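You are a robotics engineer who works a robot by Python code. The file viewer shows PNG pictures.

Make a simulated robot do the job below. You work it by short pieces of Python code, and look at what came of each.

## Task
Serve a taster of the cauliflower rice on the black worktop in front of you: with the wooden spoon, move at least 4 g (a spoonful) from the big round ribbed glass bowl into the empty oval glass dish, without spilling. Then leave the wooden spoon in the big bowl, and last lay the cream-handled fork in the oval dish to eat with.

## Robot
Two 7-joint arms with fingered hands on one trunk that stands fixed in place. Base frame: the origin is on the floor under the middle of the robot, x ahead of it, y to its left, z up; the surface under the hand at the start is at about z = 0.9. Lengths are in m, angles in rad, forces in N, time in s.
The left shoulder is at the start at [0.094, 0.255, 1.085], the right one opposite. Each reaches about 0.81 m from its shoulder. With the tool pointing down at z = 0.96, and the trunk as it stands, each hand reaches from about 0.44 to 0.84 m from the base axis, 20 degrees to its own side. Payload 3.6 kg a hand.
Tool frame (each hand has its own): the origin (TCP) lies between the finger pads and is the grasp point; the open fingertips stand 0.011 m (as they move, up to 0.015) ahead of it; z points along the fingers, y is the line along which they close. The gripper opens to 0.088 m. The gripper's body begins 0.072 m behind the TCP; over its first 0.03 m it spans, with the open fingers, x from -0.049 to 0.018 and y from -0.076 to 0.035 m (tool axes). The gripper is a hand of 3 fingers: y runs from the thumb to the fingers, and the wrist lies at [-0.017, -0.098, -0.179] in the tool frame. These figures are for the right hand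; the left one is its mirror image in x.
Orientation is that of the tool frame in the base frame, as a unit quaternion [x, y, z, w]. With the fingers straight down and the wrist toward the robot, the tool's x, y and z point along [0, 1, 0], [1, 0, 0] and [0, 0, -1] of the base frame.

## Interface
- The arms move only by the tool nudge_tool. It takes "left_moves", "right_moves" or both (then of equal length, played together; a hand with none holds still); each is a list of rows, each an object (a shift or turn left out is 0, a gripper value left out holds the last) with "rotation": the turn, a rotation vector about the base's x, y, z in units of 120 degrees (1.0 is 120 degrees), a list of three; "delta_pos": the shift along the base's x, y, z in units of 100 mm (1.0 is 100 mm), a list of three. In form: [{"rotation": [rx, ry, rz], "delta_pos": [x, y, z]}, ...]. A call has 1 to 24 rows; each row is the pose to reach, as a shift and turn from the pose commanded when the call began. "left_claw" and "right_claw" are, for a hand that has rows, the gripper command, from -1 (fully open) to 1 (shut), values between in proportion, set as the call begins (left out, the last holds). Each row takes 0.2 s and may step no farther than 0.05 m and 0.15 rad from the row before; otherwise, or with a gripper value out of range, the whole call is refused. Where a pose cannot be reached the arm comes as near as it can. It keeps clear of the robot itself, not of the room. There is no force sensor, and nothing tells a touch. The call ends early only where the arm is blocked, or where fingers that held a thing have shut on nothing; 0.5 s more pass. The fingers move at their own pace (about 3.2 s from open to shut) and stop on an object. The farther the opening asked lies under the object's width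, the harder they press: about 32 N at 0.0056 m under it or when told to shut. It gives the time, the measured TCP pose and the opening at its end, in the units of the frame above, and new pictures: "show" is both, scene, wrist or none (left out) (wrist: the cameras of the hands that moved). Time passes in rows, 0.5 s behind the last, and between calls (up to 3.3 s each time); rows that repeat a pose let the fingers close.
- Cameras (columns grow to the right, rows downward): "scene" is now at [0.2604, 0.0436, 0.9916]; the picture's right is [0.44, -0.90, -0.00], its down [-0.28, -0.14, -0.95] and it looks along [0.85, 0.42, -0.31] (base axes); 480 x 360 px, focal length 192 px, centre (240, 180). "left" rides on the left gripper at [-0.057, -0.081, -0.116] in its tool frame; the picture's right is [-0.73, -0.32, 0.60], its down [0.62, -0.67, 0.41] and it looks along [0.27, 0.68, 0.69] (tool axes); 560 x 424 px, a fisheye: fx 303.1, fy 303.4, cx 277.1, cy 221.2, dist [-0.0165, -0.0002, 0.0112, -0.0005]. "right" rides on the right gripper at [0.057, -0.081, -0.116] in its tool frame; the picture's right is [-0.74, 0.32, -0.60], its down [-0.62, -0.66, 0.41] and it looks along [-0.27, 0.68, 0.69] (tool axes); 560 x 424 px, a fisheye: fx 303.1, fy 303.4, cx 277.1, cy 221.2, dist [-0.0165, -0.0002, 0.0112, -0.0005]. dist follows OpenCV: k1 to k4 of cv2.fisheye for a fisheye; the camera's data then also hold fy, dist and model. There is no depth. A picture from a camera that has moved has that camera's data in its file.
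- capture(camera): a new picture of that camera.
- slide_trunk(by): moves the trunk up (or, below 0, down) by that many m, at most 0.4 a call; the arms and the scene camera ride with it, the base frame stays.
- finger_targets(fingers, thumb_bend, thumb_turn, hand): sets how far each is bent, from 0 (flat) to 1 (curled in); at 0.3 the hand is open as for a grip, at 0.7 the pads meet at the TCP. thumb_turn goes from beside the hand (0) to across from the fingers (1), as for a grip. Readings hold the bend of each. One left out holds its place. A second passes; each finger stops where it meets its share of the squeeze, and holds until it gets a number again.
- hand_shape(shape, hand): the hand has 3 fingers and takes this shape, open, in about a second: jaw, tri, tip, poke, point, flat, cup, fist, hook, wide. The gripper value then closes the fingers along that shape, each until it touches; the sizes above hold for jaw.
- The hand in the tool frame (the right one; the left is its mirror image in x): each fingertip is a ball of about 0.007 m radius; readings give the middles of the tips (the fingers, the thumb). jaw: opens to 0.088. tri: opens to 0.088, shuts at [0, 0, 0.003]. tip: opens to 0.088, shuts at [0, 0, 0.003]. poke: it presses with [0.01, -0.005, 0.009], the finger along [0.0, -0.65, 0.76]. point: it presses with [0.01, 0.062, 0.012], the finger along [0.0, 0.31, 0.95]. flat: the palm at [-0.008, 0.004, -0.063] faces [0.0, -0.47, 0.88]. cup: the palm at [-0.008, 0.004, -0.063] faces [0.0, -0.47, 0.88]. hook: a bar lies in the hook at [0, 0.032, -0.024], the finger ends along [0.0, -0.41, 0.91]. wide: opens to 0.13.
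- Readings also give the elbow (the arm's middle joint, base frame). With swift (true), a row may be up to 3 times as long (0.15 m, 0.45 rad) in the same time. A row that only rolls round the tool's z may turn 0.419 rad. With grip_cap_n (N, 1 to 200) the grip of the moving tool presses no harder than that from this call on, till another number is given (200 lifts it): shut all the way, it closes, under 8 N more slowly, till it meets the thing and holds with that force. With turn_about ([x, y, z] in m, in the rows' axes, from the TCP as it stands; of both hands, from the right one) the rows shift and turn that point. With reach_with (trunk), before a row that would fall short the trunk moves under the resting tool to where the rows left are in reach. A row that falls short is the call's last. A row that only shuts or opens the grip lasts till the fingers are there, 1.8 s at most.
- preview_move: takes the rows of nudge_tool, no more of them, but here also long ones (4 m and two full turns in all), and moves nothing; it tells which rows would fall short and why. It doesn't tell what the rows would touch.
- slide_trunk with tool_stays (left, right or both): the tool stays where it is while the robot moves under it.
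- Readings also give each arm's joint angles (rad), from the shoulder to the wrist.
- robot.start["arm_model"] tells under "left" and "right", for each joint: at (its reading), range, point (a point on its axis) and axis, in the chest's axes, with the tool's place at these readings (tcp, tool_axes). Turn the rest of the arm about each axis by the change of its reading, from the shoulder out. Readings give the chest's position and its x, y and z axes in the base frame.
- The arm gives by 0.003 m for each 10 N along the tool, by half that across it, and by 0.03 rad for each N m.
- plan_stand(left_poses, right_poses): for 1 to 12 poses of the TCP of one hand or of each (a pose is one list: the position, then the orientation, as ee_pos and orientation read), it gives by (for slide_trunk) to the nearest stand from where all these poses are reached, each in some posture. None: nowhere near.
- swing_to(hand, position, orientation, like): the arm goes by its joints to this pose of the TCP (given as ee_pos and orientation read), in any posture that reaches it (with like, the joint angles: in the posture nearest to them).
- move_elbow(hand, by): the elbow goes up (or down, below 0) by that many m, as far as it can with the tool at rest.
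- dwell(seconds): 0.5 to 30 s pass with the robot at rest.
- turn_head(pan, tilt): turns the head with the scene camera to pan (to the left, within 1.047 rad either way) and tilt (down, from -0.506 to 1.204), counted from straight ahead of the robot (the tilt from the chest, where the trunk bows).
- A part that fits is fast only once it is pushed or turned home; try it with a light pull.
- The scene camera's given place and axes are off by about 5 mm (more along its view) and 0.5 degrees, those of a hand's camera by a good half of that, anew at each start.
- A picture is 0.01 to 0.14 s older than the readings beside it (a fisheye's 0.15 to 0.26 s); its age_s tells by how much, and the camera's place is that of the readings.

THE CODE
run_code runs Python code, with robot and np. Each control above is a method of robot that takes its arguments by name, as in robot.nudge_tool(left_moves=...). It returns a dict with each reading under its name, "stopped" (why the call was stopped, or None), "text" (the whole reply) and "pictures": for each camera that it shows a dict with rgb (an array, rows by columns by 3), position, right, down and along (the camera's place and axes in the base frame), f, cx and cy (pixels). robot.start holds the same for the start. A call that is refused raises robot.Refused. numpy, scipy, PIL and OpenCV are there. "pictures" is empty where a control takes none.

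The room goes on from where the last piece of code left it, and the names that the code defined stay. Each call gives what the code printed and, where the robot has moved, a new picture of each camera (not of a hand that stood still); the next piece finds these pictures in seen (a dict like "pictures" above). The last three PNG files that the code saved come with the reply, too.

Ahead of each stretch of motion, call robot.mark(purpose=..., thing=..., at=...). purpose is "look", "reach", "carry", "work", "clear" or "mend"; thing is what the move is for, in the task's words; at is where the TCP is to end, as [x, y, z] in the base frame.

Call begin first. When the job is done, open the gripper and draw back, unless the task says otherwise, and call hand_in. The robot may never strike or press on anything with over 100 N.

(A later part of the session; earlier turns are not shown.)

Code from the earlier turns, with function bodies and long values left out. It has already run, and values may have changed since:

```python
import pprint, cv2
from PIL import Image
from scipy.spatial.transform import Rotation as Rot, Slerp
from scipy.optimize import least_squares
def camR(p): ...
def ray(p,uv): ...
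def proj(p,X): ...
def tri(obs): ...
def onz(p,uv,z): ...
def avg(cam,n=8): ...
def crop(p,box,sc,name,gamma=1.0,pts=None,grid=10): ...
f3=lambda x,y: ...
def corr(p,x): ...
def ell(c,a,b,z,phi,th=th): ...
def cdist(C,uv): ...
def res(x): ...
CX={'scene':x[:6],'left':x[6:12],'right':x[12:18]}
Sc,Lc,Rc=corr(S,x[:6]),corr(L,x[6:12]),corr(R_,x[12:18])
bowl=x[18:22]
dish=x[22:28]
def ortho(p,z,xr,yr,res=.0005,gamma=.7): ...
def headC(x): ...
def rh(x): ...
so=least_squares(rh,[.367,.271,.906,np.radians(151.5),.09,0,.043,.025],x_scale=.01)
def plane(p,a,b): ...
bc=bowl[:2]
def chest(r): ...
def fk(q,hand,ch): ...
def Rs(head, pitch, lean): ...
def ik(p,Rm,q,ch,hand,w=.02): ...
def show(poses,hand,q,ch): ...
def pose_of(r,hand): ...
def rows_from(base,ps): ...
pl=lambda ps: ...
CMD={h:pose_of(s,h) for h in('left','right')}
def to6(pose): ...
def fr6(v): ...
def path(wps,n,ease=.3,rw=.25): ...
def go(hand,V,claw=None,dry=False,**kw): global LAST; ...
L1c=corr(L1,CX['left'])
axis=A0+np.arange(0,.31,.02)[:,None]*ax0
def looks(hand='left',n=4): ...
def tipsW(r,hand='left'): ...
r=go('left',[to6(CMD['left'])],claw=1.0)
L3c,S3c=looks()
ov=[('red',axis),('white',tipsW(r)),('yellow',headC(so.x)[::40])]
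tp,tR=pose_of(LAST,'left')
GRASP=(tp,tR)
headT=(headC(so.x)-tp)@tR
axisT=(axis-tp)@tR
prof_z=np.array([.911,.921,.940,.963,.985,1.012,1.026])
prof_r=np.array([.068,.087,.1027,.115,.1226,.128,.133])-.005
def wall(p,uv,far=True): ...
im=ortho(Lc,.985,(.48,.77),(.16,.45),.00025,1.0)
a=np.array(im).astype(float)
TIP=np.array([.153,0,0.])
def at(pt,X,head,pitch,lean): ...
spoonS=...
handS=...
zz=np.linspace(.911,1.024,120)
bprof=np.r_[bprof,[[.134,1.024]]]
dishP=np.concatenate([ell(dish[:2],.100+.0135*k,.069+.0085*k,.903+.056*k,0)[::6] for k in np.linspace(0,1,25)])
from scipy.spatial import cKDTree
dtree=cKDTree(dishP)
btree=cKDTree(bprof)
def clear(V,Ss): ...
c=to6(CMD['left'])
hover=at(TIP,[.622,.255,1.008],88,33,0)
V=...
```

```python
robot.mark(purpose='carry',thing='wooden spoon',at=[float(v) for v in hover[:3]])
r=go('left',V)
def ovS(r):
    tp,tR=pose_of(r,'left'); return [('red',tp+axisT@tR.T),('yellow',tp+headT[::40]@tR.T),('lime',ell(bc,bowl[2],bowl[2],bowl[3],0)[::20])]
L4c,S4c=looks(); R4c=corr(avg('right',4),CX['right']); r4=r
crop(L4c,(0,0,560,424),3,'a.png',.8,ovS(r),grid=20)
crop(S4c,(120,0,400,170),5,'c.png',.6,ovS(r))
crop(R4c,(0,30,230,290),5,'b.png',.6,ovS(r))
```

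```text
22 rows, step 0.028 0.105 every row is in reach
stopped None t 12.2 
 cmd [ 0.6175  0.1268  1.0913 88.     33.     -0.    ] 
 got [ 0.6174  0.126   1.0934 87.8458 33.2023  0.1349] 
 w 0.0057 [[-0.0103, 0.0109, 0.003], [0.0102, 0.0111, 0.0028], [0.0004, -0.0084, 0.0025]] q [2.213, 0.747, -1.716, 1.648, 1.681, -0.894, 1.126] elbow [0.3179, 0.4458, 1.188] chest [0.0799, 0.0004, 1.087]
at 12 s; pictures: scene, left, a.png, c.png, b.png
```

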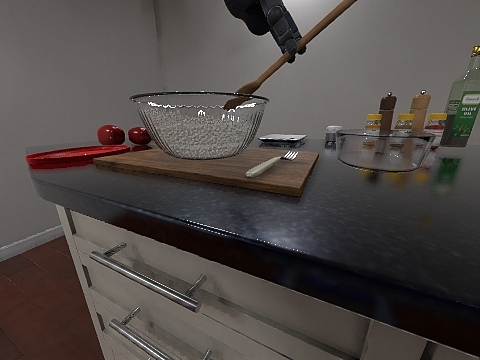

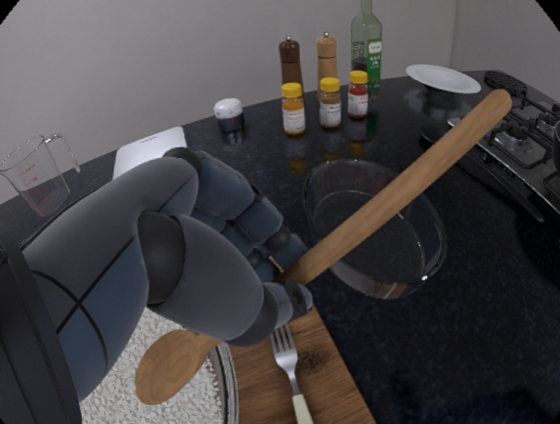

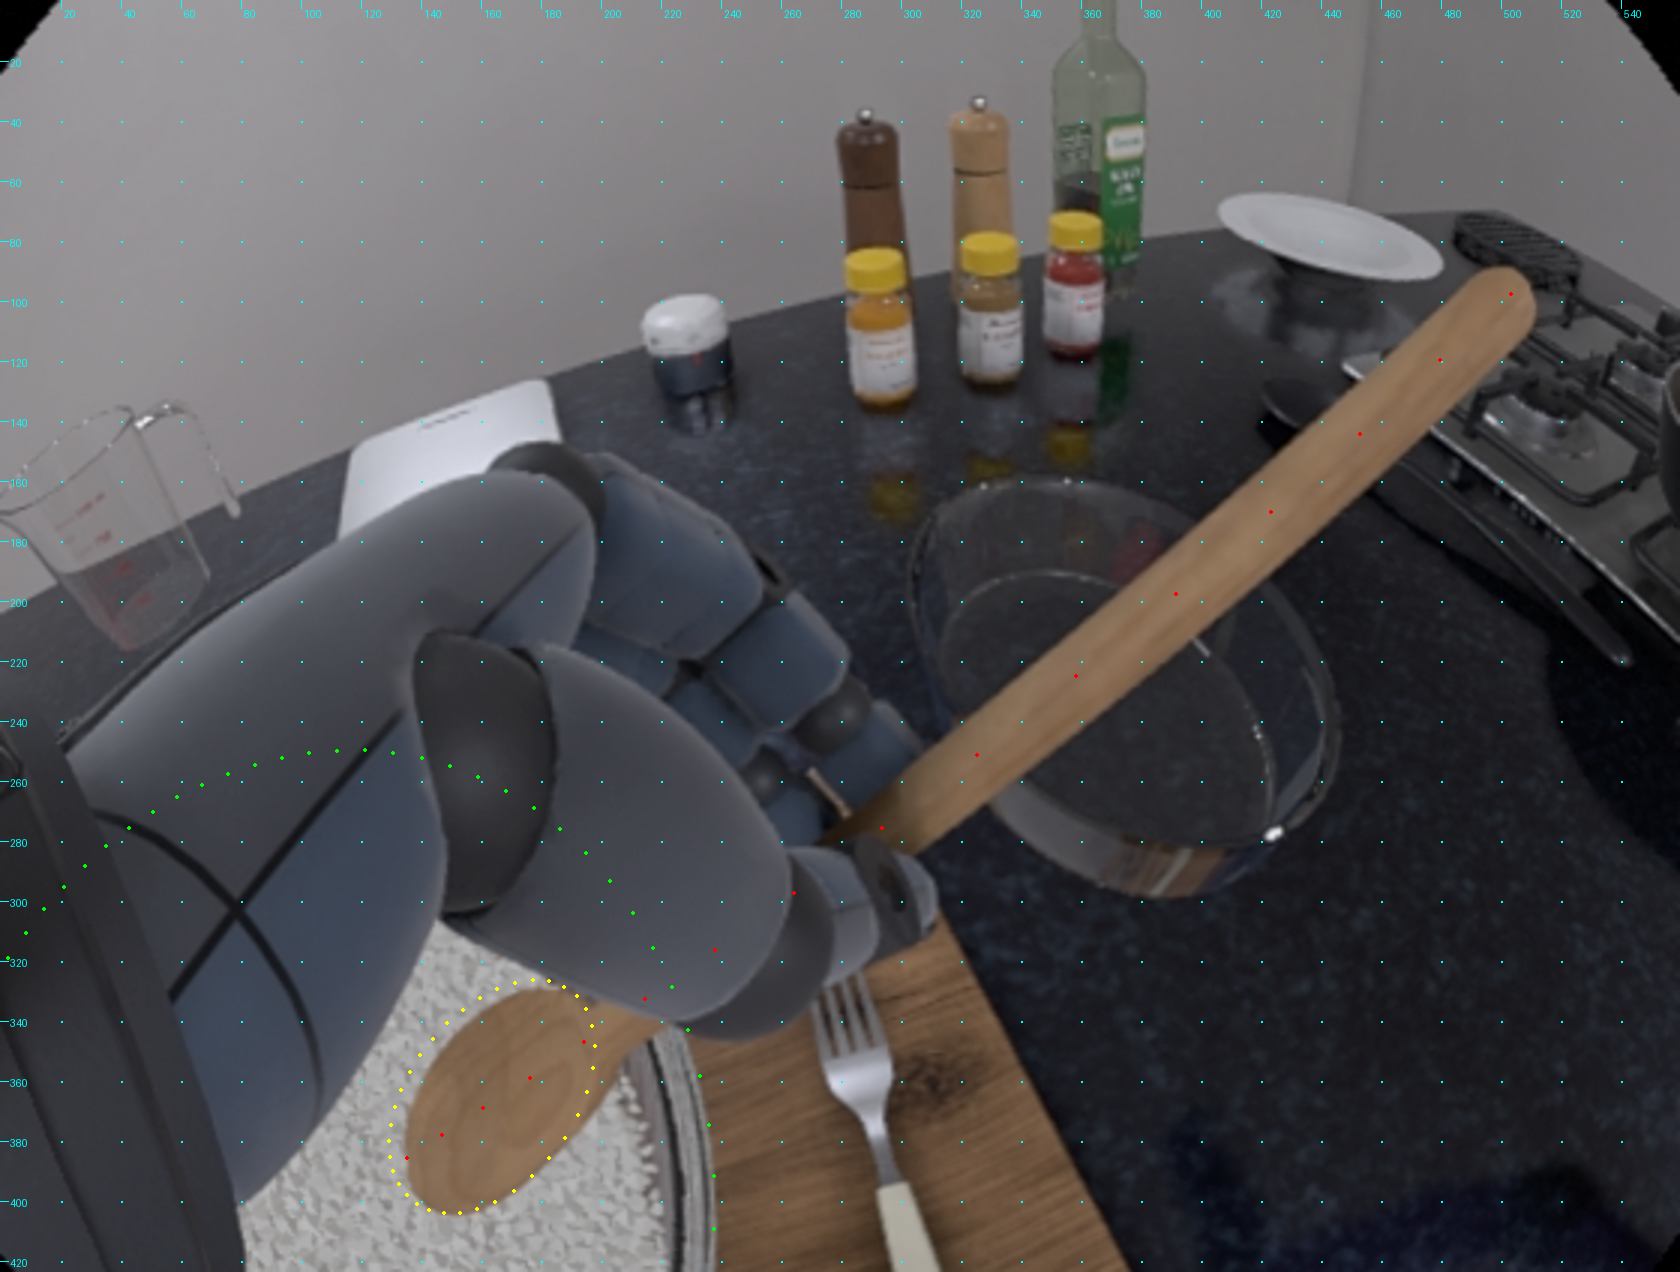

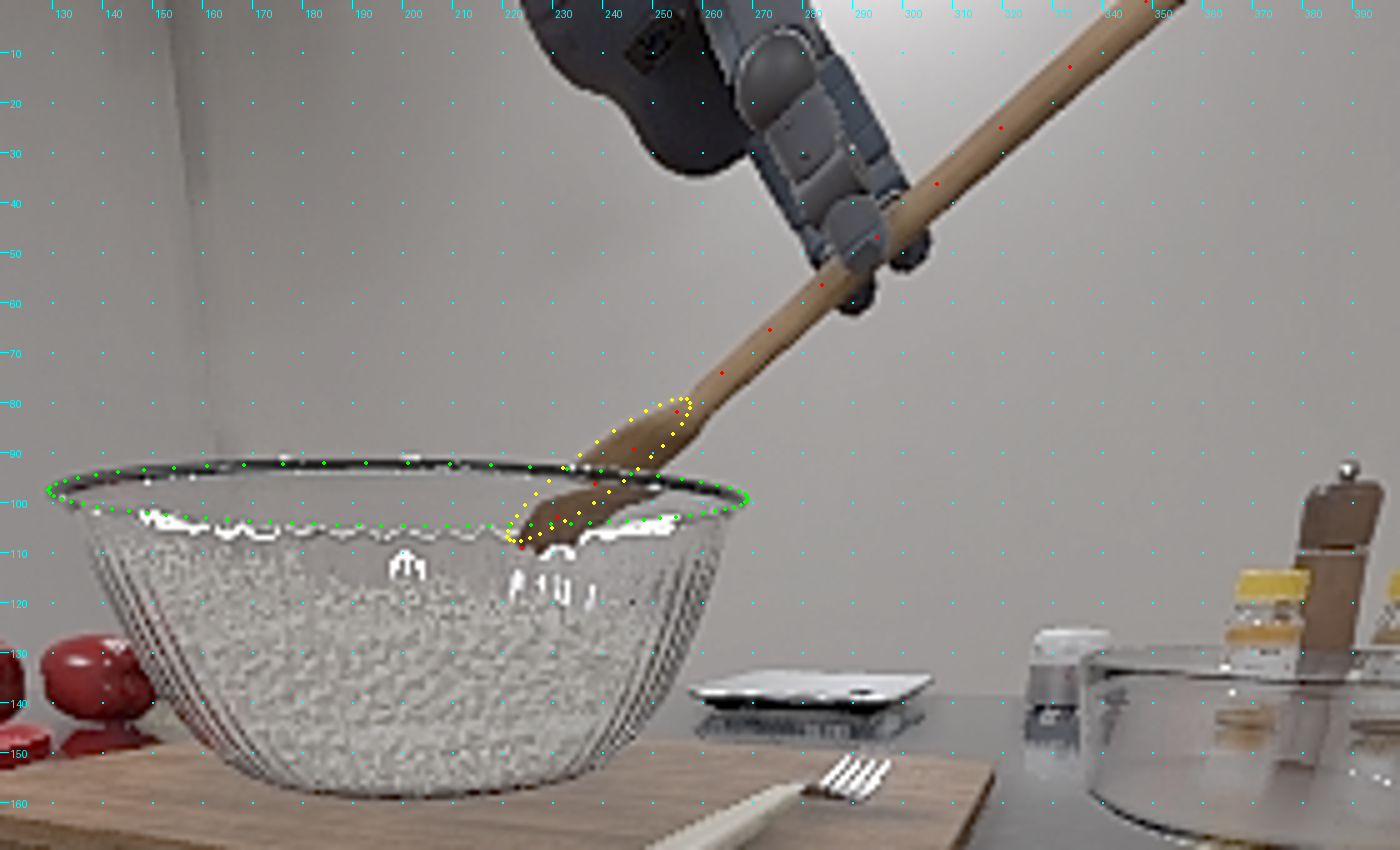

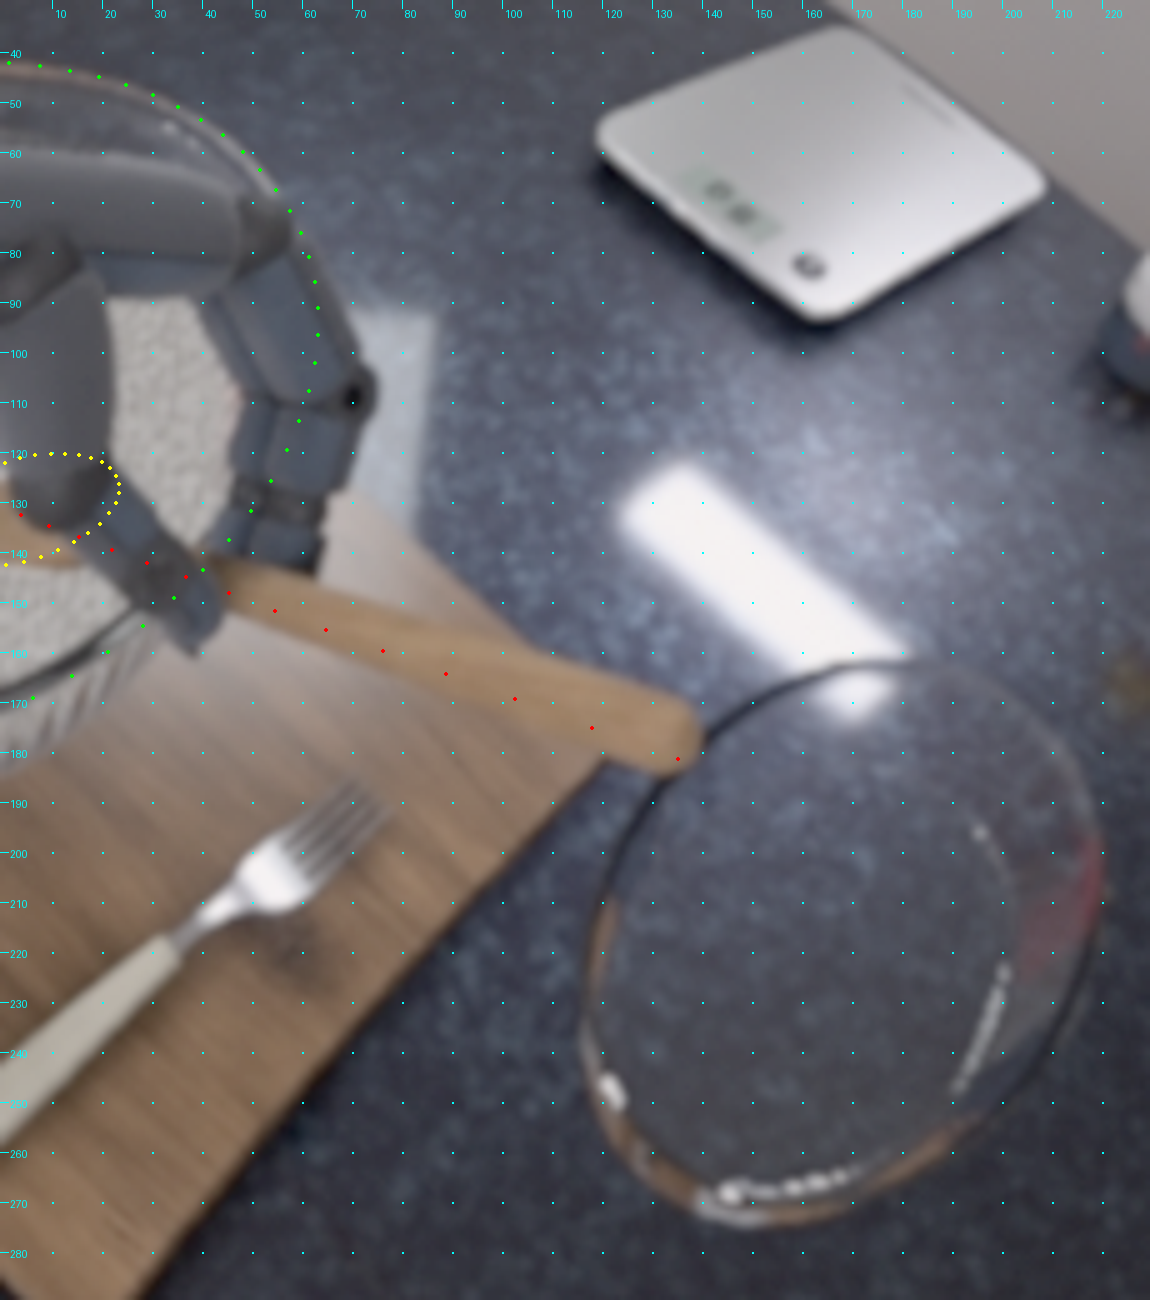

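```python
hS=[(30+x/6-.5,130+y/6-.5) for x,y in [(60,492),(100,465),(140,442),(200,412),(280,383),(370,359),(450,344),(540,341),(615,392),(590,419),(480,462),(380,495),(280,523),(190,542),(100,545),(52,530)]]
hL=[(120+x/4-.5,170+y/4-.5) for x,y in [(235,638),(185,650),(140,680),(100,730),(70,790),(57,850),(65,905),(95,935),(135,942),(180,928),(225,895),(265,848),(295,800),(310,750),(311,700),(295,660),(268,642)]]
def rh(x):
    C=headC(x); a=proj(S3c,C); b=proj(L3c,C)
    return [cdist(a,np.array(u)) for u in hS]+[cdist(b,np.array(u)) for u in hL]
so2=least_squares(rh,so.x,x_scale=.01); print(so2.x,np.degrees(so2.x[3:6]),np.round(so2.fun,1))
tp,tR=GRASP; nT=Rot.from_euler('ZYX',so2.x[3:6]).as_matrix()[:,2]@tR; print('normal in tool',nT,(so2.x[:3]-tp)@tR)
headT=(headC(so2.x)-tp)@tR
from scipy.ndimage import gaussian_filter as gf
def og(p,z,xr=(.5,.75),yr=(.18,.43),res=.0007):
    xs=np.arange(xr[1],xr[0],-res); ys=np.arange(yr[1],yr[0],-res); Y,X=np.meshgrid(ys,xs)
    uv=proj(p,np.c_[X.ravel(),Y.ravel(),np.full(X.size,z)]).astype(np.float32).reshape(*X.shape,2)
    a=cv2.remap(p['rgb'].mean(2).astype(np.float32),uv[...,0],uv[...,1],cv2.INTER_CUBIC)
    a=gf(a,1.3)-gf(a,5); return a/np.sqrt(gf(a*a,8)+.3),xs,ys
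def sweep(pa,pb):
    zs=np.arange(.945,1.02,.001); C=[]
    for z in zs:
        a,xs,ys=og(pa,z); b,_,_=og(pb,z)
        C.append(np.max([gf(a*np.roll(b,(i,j),(0,1)),12) for i,j in[(0,0),(2,0),(-2,0),(0,2),(0,-2)]],0))
    C=np.array(C); Z=zs[C.argmax(0)]; M=C.max(0)
    print('      '+' '.join(f'{y:10.3f}' for y in ys[14::28]))
    for i in range(14,len(xs),28): print(f'{xs[i]:.3f} '+' '.join(f'{Z[i,j]:.3f}({M[i,j]:.1f})' if M[i,j]>.38 else '     -    ' for j in range(14,len(ys),28)))
sweep(Lc,L4c); sweep(Lc,Rc)
```

```text
[ 0.3679  0.2704  0.9075  2.625   0.1102 -0.1989  0.0441  0.0238] [150.3993   6.3146 -11.3952] [-1.  -0.6 -0.8 -1.3 -1.3 -0.9 -0.4  1.3  0.6 -0.9  0.3  0.5  0.3 -0.2  0.1 -0.1  0.4 -0.2 -0.1  1.   1.6  1.5  0.4 -0.2 -0.5 -0.2  0.3  0.6 -0.2 -0.2 -0.2
 -0.3  0.1]
normal in tool [ 0.0233  0.0119 -0.9997] [ 0.1111 -0.0002  0.0001]
           0.420      0.401      0.381      0.361      0.342      0.322      0.303      0.283      0.263      0.244      0.224      0.205      0.185
0.740      -          -          -     1.003(0.5)      -          -          -          -          -          -          -          -          -    
0.721      -          -          -          -          -          -          -          -          -          -          -          -          -    
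0.701      -          -          -          -          -          -          -          -          -     0.983(0.4)      -          -          -    
0.681      -          -          -          -          -          -          -          -          -          -          -          -          -    
0.662      -          -          -          -          -          -          -          -          -          -          -          -          -    
0.642      -          -          -          -          -          -          -          -          -          -          -          -          -    
0.623      -          -          -          -          -          -          -          -          -          -          -          -          -    
0.603      -          -          -          -          -          -          -          -          -          -          -          -          -    
0.583      -          -          -          -          -          -          -          -          -          -          -          -          -    
0.564      -          -          -          -          -          -          -          -          -          -          -          -          -    
0.544      -          -          -          -          -          -          -          -          -          -          -          -          -    
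0.525      -          -          -          -          -          -          -          -          -          -          -          -          -    
0.505      -          -          -          -          -          -          -          -          -          -          -          -          -    
           0.420      0.401      0.381      0.361      0.342      0.322      0.303      0.283      0.263      0.244      0.224      0.205      0.185
0.740      -          -          -     0.948(0.4)      -     0.974(0.4) 0.980(0.5)      -          -          -          -          -          -    
0.721      -          -          -          -     0.970(0.4)      -          -          -     0.953(0.4)      -          -          -          -    
0.701      -          -          -          -          -          -          -          -          -          -          -          -     1.016(0.4)
0.681      -          -          -          -          -          -          -          -          -          -          -     0.975(0.4)      -    
0.662      -          -          -          -          -          -          -          -          -          -          -          -          -    
0.642      -          -          -          -          -          -          -          -          -          -          -     0.985(0.5)      -    
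0.623      -          -          -          -          -          -          -          -          -          -          -          -          -    
0.603      -          -          -          -          -          -          -          -          -          -          -          -          -    
0.583      -          -          -          -          -          -          -          -          -          -          -          -          -    
0.564      -          -          -          -          -          -          -          -          -          -          -          -          -    
0.544      -          -          -          -          -          -          -          -          -          -          -          -          -    
0.525      -          -          -          -          -          -          -          -          -          -          -          -          -    
0.505      -          -          -          -          -          -          -          -          -          -          -          -          -
at 12 s; pictures: none, as the robot has not moved
```

```python
TIP=np.array([.154,0,.001])
W=[to6(CMD['left']),at(TIP,[.623,.29,.976],88,33,0),at(TIP,[.625,.33,.962],88,28.5,0),at(TIP,[.626,.368,.961],88,23.5,0)]
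V=path(W,14); cl=clear(V,[spoonS,handS]); print(np.c_[V,cl])
if cl[:,[0,3]].min()>.005:
    robot.mark(purpose='work',thing='cauliflower rice',at=[float(v) for v in V[-1][:3]])
    r=go('left',V)
    L5c,S5c=looks()
    crop(L5c,(60,250,340,424),5,'a.png',1.0,ovS(r),grid=20)
    crop(S5c,(120,20,340,170),6,'c.png',.7,ovS(r))
```

```text
[[ 0.6176  0.1285  1.0897 88.     33.      0.      0.0188  0.1647  1.0045  0.0559  0.1582  1.0727]
 [ 0.6177  0.1334  1.0851 88.     33.      0.      0.0166  0.1636  0.9999  0.0494  0.1573  1.0681]
 [ 0.6178  0.1407  1.0783 88.     33.      0.      0.015   0.1621  0.9931  0.04    0.1564  1.0614]
 [ 0.6181  0.1495  1.0706 88.     33.      0.      0.0132  0.1605  0.9854  0.0294  0.1564  1.0537]
 [ 0.6184  0.1585  1.0631 88.     33.      0.      0.0119  0.1592  0.9779  0.0196  0.1575  1.0461]
 [ 0.6188  0.1675  1.0559 88.     32.7533  0.      0.0108  0.1578  0.9712  0.012   0.1594  1.039 ]
 [ 0.6193  0.1763  1.0489 88.     31.6842  0.      0.0099  0.1554  0.9667  0.0069  0.1618  1.0321]
 [ 0.6198  0.1852  1.0424 88.     30.1687  0.      0.0092  0.1521  0.9638  0.0048  0.1651  1.0258]
 [ 0.6203  0.1942  1.0369 88.     28.6484  0.      0.0087  0.1491  0.9618  0.0054  0.1696  1.0205]
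 [ 0.6206  0.2035  1.0322 88.     27.2787  0.      0.0085  0.1466  0.9605  0.0086  0.1752  1.016 ]
 [ 0.6208  0.2126  1.0283 88.     25.8728  0.      0.0083  0.144   0.9599  0.0154  0.1813  1.0122]
 [ 0.621   0.2203  1.0254 88.     24.6399  0.      0.0084  0.1421  0.9601  0.0216  0.1868  1.0095]
 [ 0.6211  0.2255  1.0238 88.     23.7977  0.      0.0083  0.1412  0.9606  0.0258  0.1908  1.0081]
 [ 0.6211  0.2273  1.0233 88.     23.5     0.      0.0083  0.141   0.9608  0.0273  0.1922  1.0076]]
at 12 s; pictures: none, as the robot has not moved
```

```python
W=[to6(CMD['left']),at(TIP,[.623,.29,.976],88,36,0),at(TIP,[.625,.33,.961],88,32,0),at(TIP,[.626,.368,.961],88,23.5,0)]
V=path(W,14); cl=clear(V,[spoonS,handS]); print(cl.min(0))
if cl[:,[0,3]].min()>.007:
    robot.mark(purpose='work',thing='cauliflower rice',at=[float(v) for v in V[-1][:3]])
    r=go('left',V)
    L5c,S5c=looks()
    crop(L5c,(60,250,340,424),5,'a.png',1.0,ovS(r),grid=20)
    crop(S5c,(120,20,340,170),6,'c.png',.7,ovS(r))
```

```text
[0.0083 0.141  0.9584 0.0141 0.1588 1.0076]
14 rows, step 0.0126 0.037 every row is in reach
stopped None t 15.3 
 cmd [ 0.6211  0.2273  1.0233 88.     23.5     0.    ] 
 got [ 0.6221  0.2261  1.0241 88.1551 23.4977 -0.2782] 
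 w 0.0056 [[-0.0103, 0.0109, 0.003], [0.0102, 0.0111, 0.0028], [0.0004, -0.0084, 0.0025]] q [2.138, 0.929, -1.772, 1.681, 1.616, -0.918, 0.899] elbow [0.2889, 0.4881, 1.1583] chest [0.0787, 0.0014, 1.089]
at 15 s; pictures: scene, left, a.png, c.png
```

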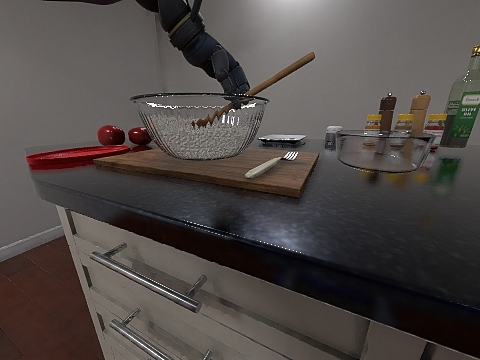

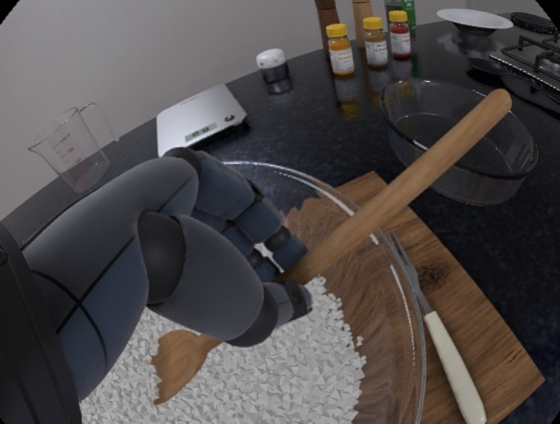

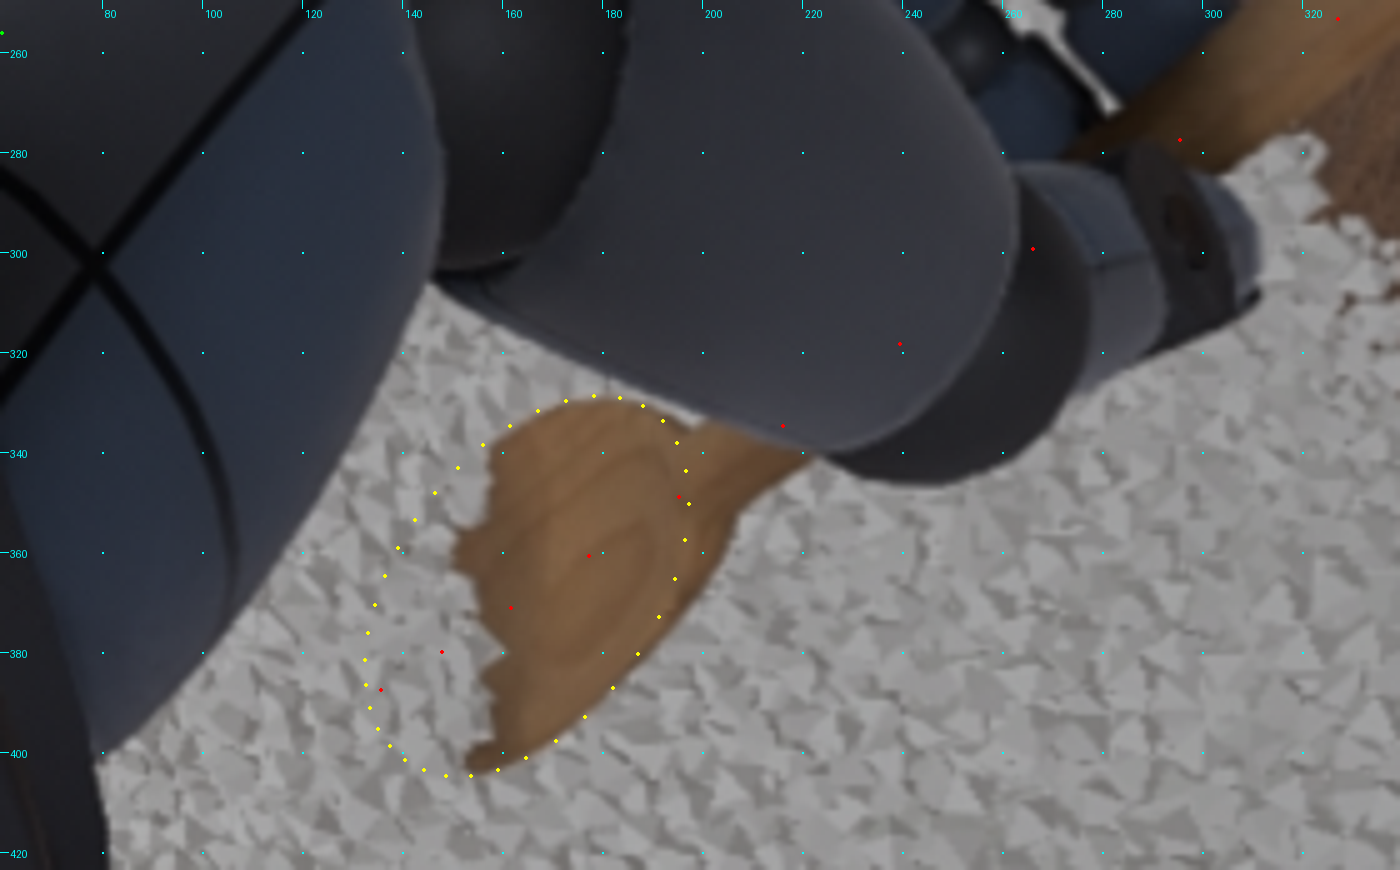

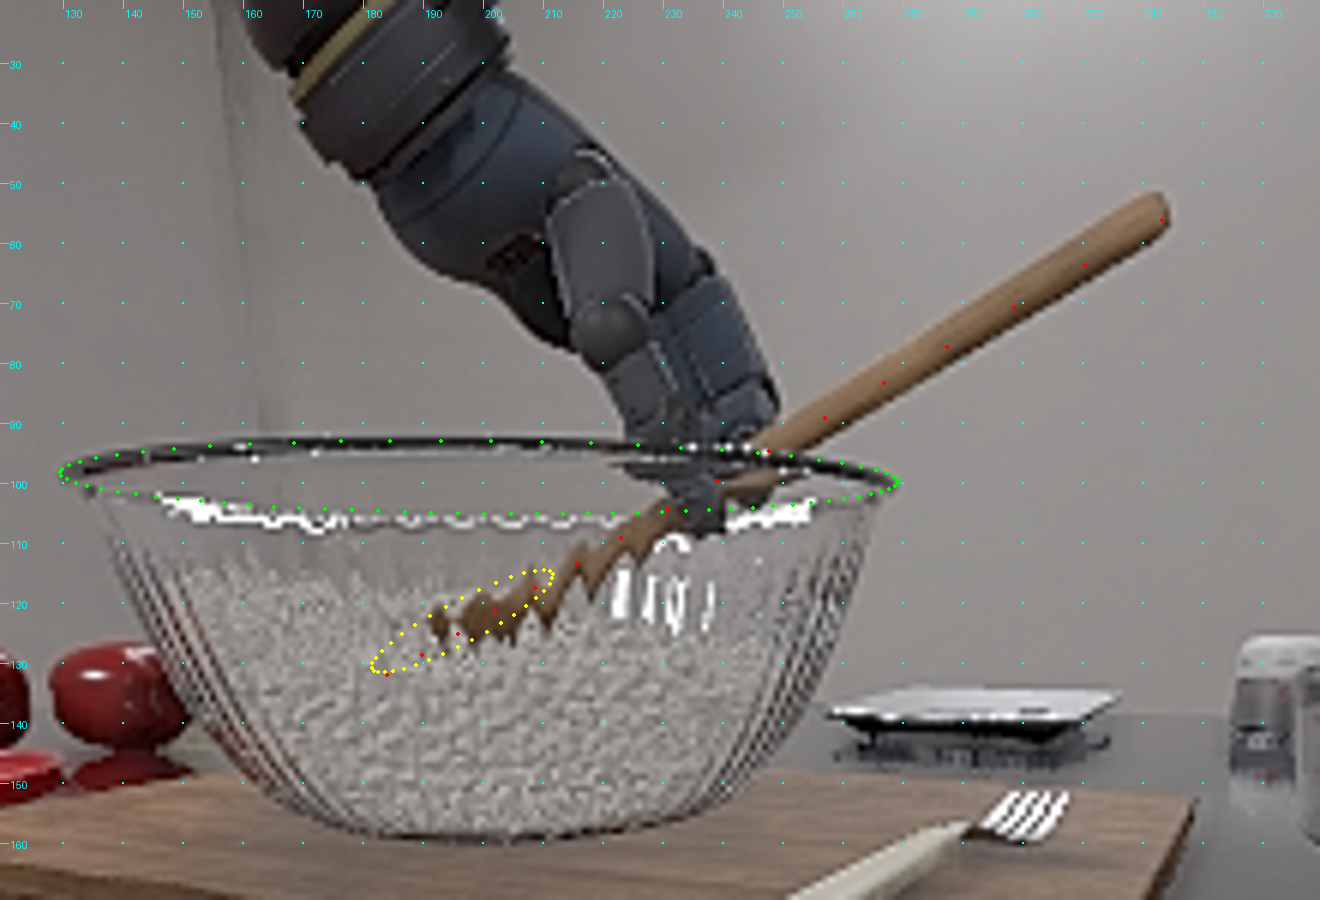

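```python
W=[to6(CMD['left']),at(TIP,[.626,.388,.945],88,24.5,0)]
V=path(W,6,ease=.45); cl=clear(V,[spoonS,handS]); print(cl)
if cl[:,[0,3]].min()>.006:
    robot.mark(purpose='work',thing='cauliflower rice',at=[float(v) for v in V[-1][:3]])
    r=go('left',V)
    L6c,S6c=looks()
    crop(L6c,(60,250,340,424),5,'a.png',1.0,ovS(r),grid=20)
    crop(S6c,(120,20,340,170),6,'c.png',.7,ovS(r))
```

```text
[[0.0081 0.1412 0.9597 0.0285 0.1932 1.0066]
 [0.0075 0.1416 0.9567 0.0316 0.1959 1.0041]
 [0.007  0.1424 0.9528 0.036  0.1996 1.0007]
 [0.0062 0.1434 0.9489 0.0404 0.2034 0.9974]
 [0.0058 0.1443 0.9459 0.0438 0.2064 0.9949]
 [0.0055 0.1447 0.9448 0.045  0.2076 0.9939]]
at 15 s; pictures: none, as the robot has not moved
```

```python
W=[to6(CMD['left']),at(TIP,[.626,.388,.945],88,25,0)]
V=path(W,6,ease=.45); cl=clear(V,[spoonS,handS]); print(cl.min(0))
if cl[:,[0,3]].min()>.006:
    robot.mark(purpose='work',thing='cauliflower rice',at=[float(v) for v in V[-1][:3]])
    r=go('left',V)
    L6c,S6c=looks()
    crop(L6c,(60,250,340,424),5,'a.png',1.0,ovS(r),grid=20)
    crop(S6c,(120,20,340,170),6,'c.png',.7,ovS(r))
```

```text
[0.0075 0.1413 0.9447 0.0285 0.1932 0.995 ]
6 rows, step 0.0061 0.006 every row is in reach
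stopped None t 16.8 
 cmd [ 0.6211  0.2489  1.011  88.     25.     -0.    ] 
 got [ 0.621   0.2479  1.0129 88.0817 24.5793 -0.3283] 
 w 0.0056 [[-0.0103, 0.0109, 0.003], [0.0102, 0.0111, 0.0028], [0.0004, -0.0084, 0.0025]] q [2.1, 0.986, -1.761, 1.676, 1.642, -0.892, 0.827] elbow [0.2802, 0.4996, 1.1452] chest [0.0786, 0.0014, 1.089]
at 17 s; pictures: scene, left, a.png, c.png
```

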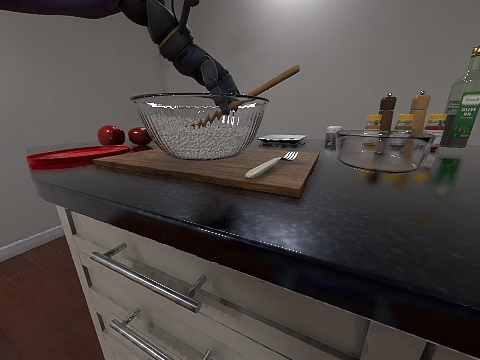

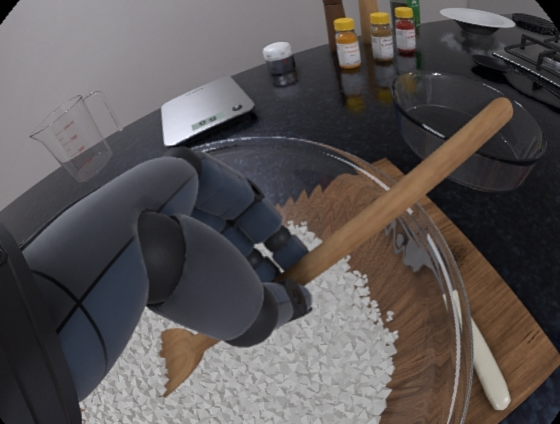

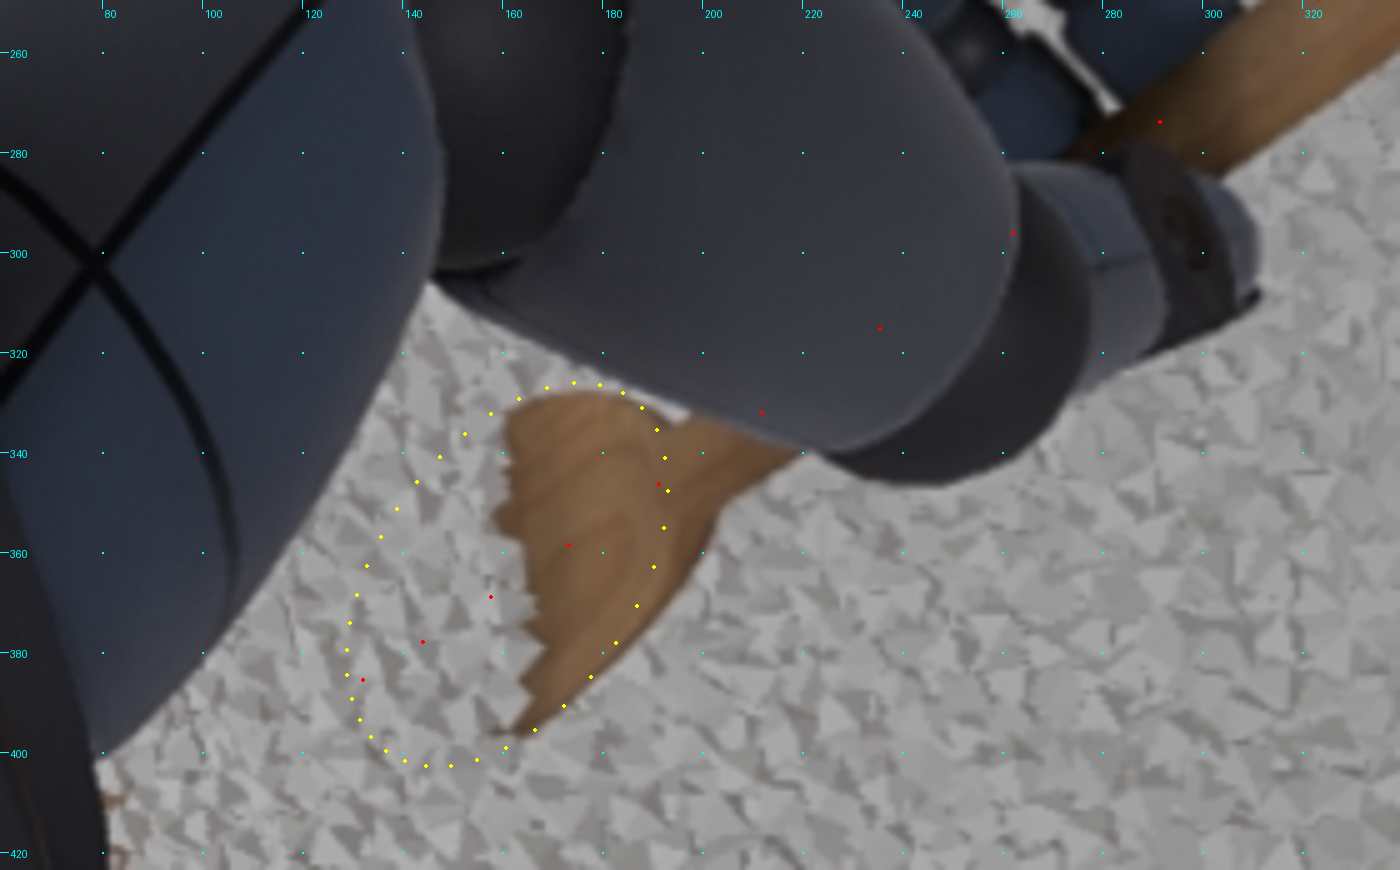

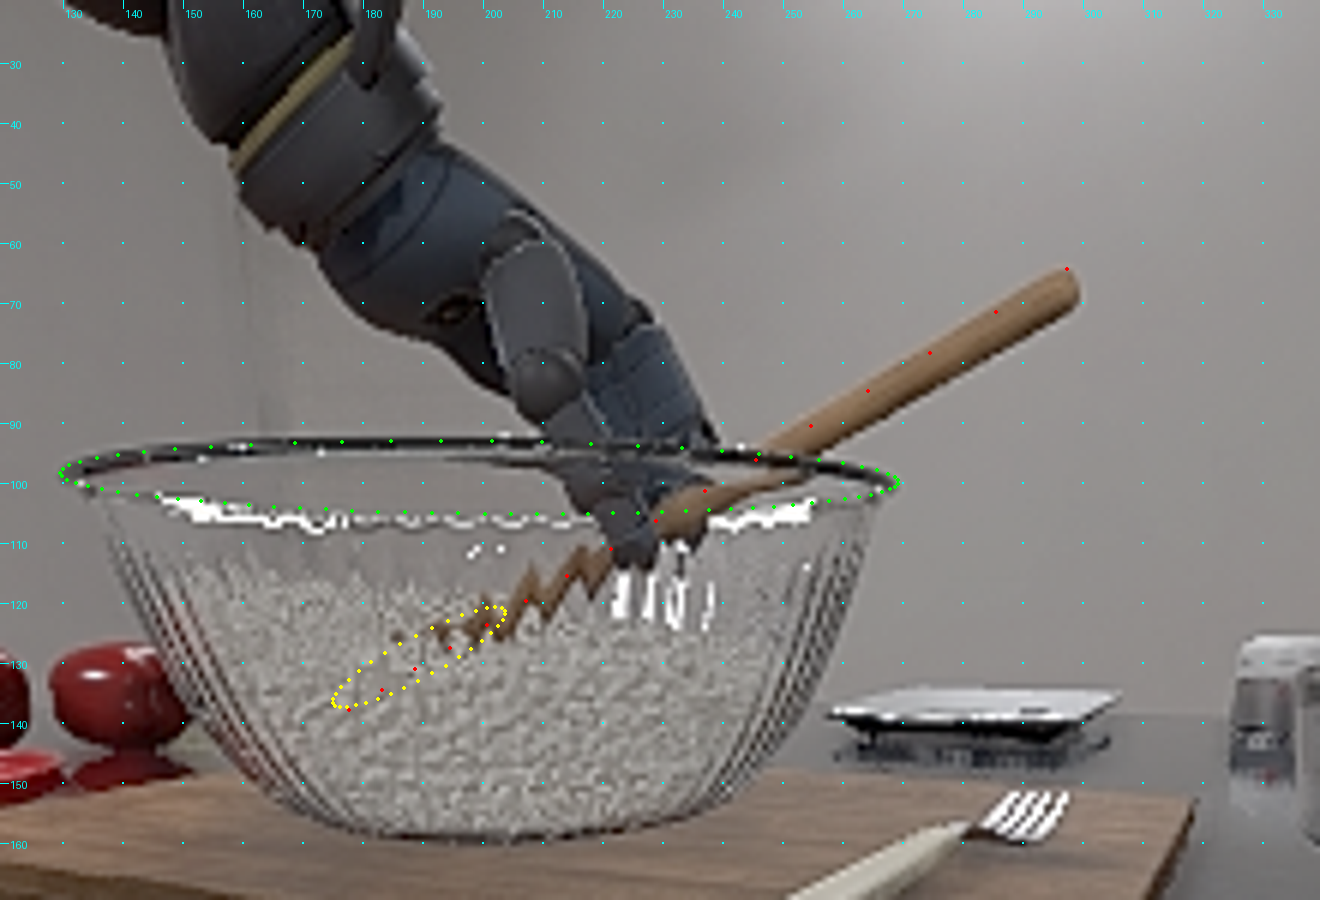

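```python
PV=np.array([-.08,0,0]); p,Rm=CMD['left']; pv=p+Rm@PV
W=[to6(CMD['left']),at(PV,pv+[0,0,-.001],88,16,0),at(PV,pv+[0,-.010,0],88,7,0),at(PV,pv+[0,-.035,.005],87,-2,0)]
V=path(W,14); cl=clear(V,[spoonS,handS]); print(cl.min(0)); print([np.round(fr6(v)[0]+fr6(v)[1]@TIP,3) for v in V])
if cl[:,[0,3]].min()>.005:
    robot.mark(purpose='work',thing='cauliflower rice',at=[float(v) for v in V[-1][:3]])
    r=go('left',V)
    L7c,S7c=looks()
    crop(L7c,(100,300,240,424),9,'a.png',1.0,ovS(r),grid=20)
    crop(S7c,(120,50,280,130),9,'c.png',.9,None)
```

```text
[0.0071 0.1075 0.9465 0.0318 0.1961 0.9957]
[array([0.626, 0.389, 0.947]), array([0.626, 0.392, 0.952]), array([0.626, 0.396, 0.96 ]), array([0.626, 0.399, 0.969]), array([0.626, 0.401, 0.979]), array([0.627, 0.402, 0.99 ]), array([0.627, 0.401, 1.001]), array([0.627, 0.399, 1.011]), array([0.627, 0.397, 1.022]), array([0.628, 0.392, 1.032]), array([0.629, 0.386, 1.042]), array([0.63 , 0.381, 1.05 ]), array([0.631, 0.377, 1.055]), array([0.631, 0.375, 1.057])]
14 rows, step 0.0073 0.046 every row is in reach
stopped None t 20.0 
 cmd [ 0.6228  0.2213  1.0526 87.     -2.      0.    ] 
 got [ 0.6215  0.2206  1.0537 86.9964 -1.9406 -0.2131] 
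 w 0.0056 [[-0.0103, 0.0109, 0.003], [0.0102, 0.0111, 0.0028], [0.0004, -0.0084, 0.0025]] q [2.297, 0.717, -1.847, 1.637, 1.457, -1.225, 0.888] elbow [0.3166, 0.4366, 1.2105] chest [0.0787, 0.0011, 1.089]
at 20 s; pictures: scene, left, a.png, c.png
```

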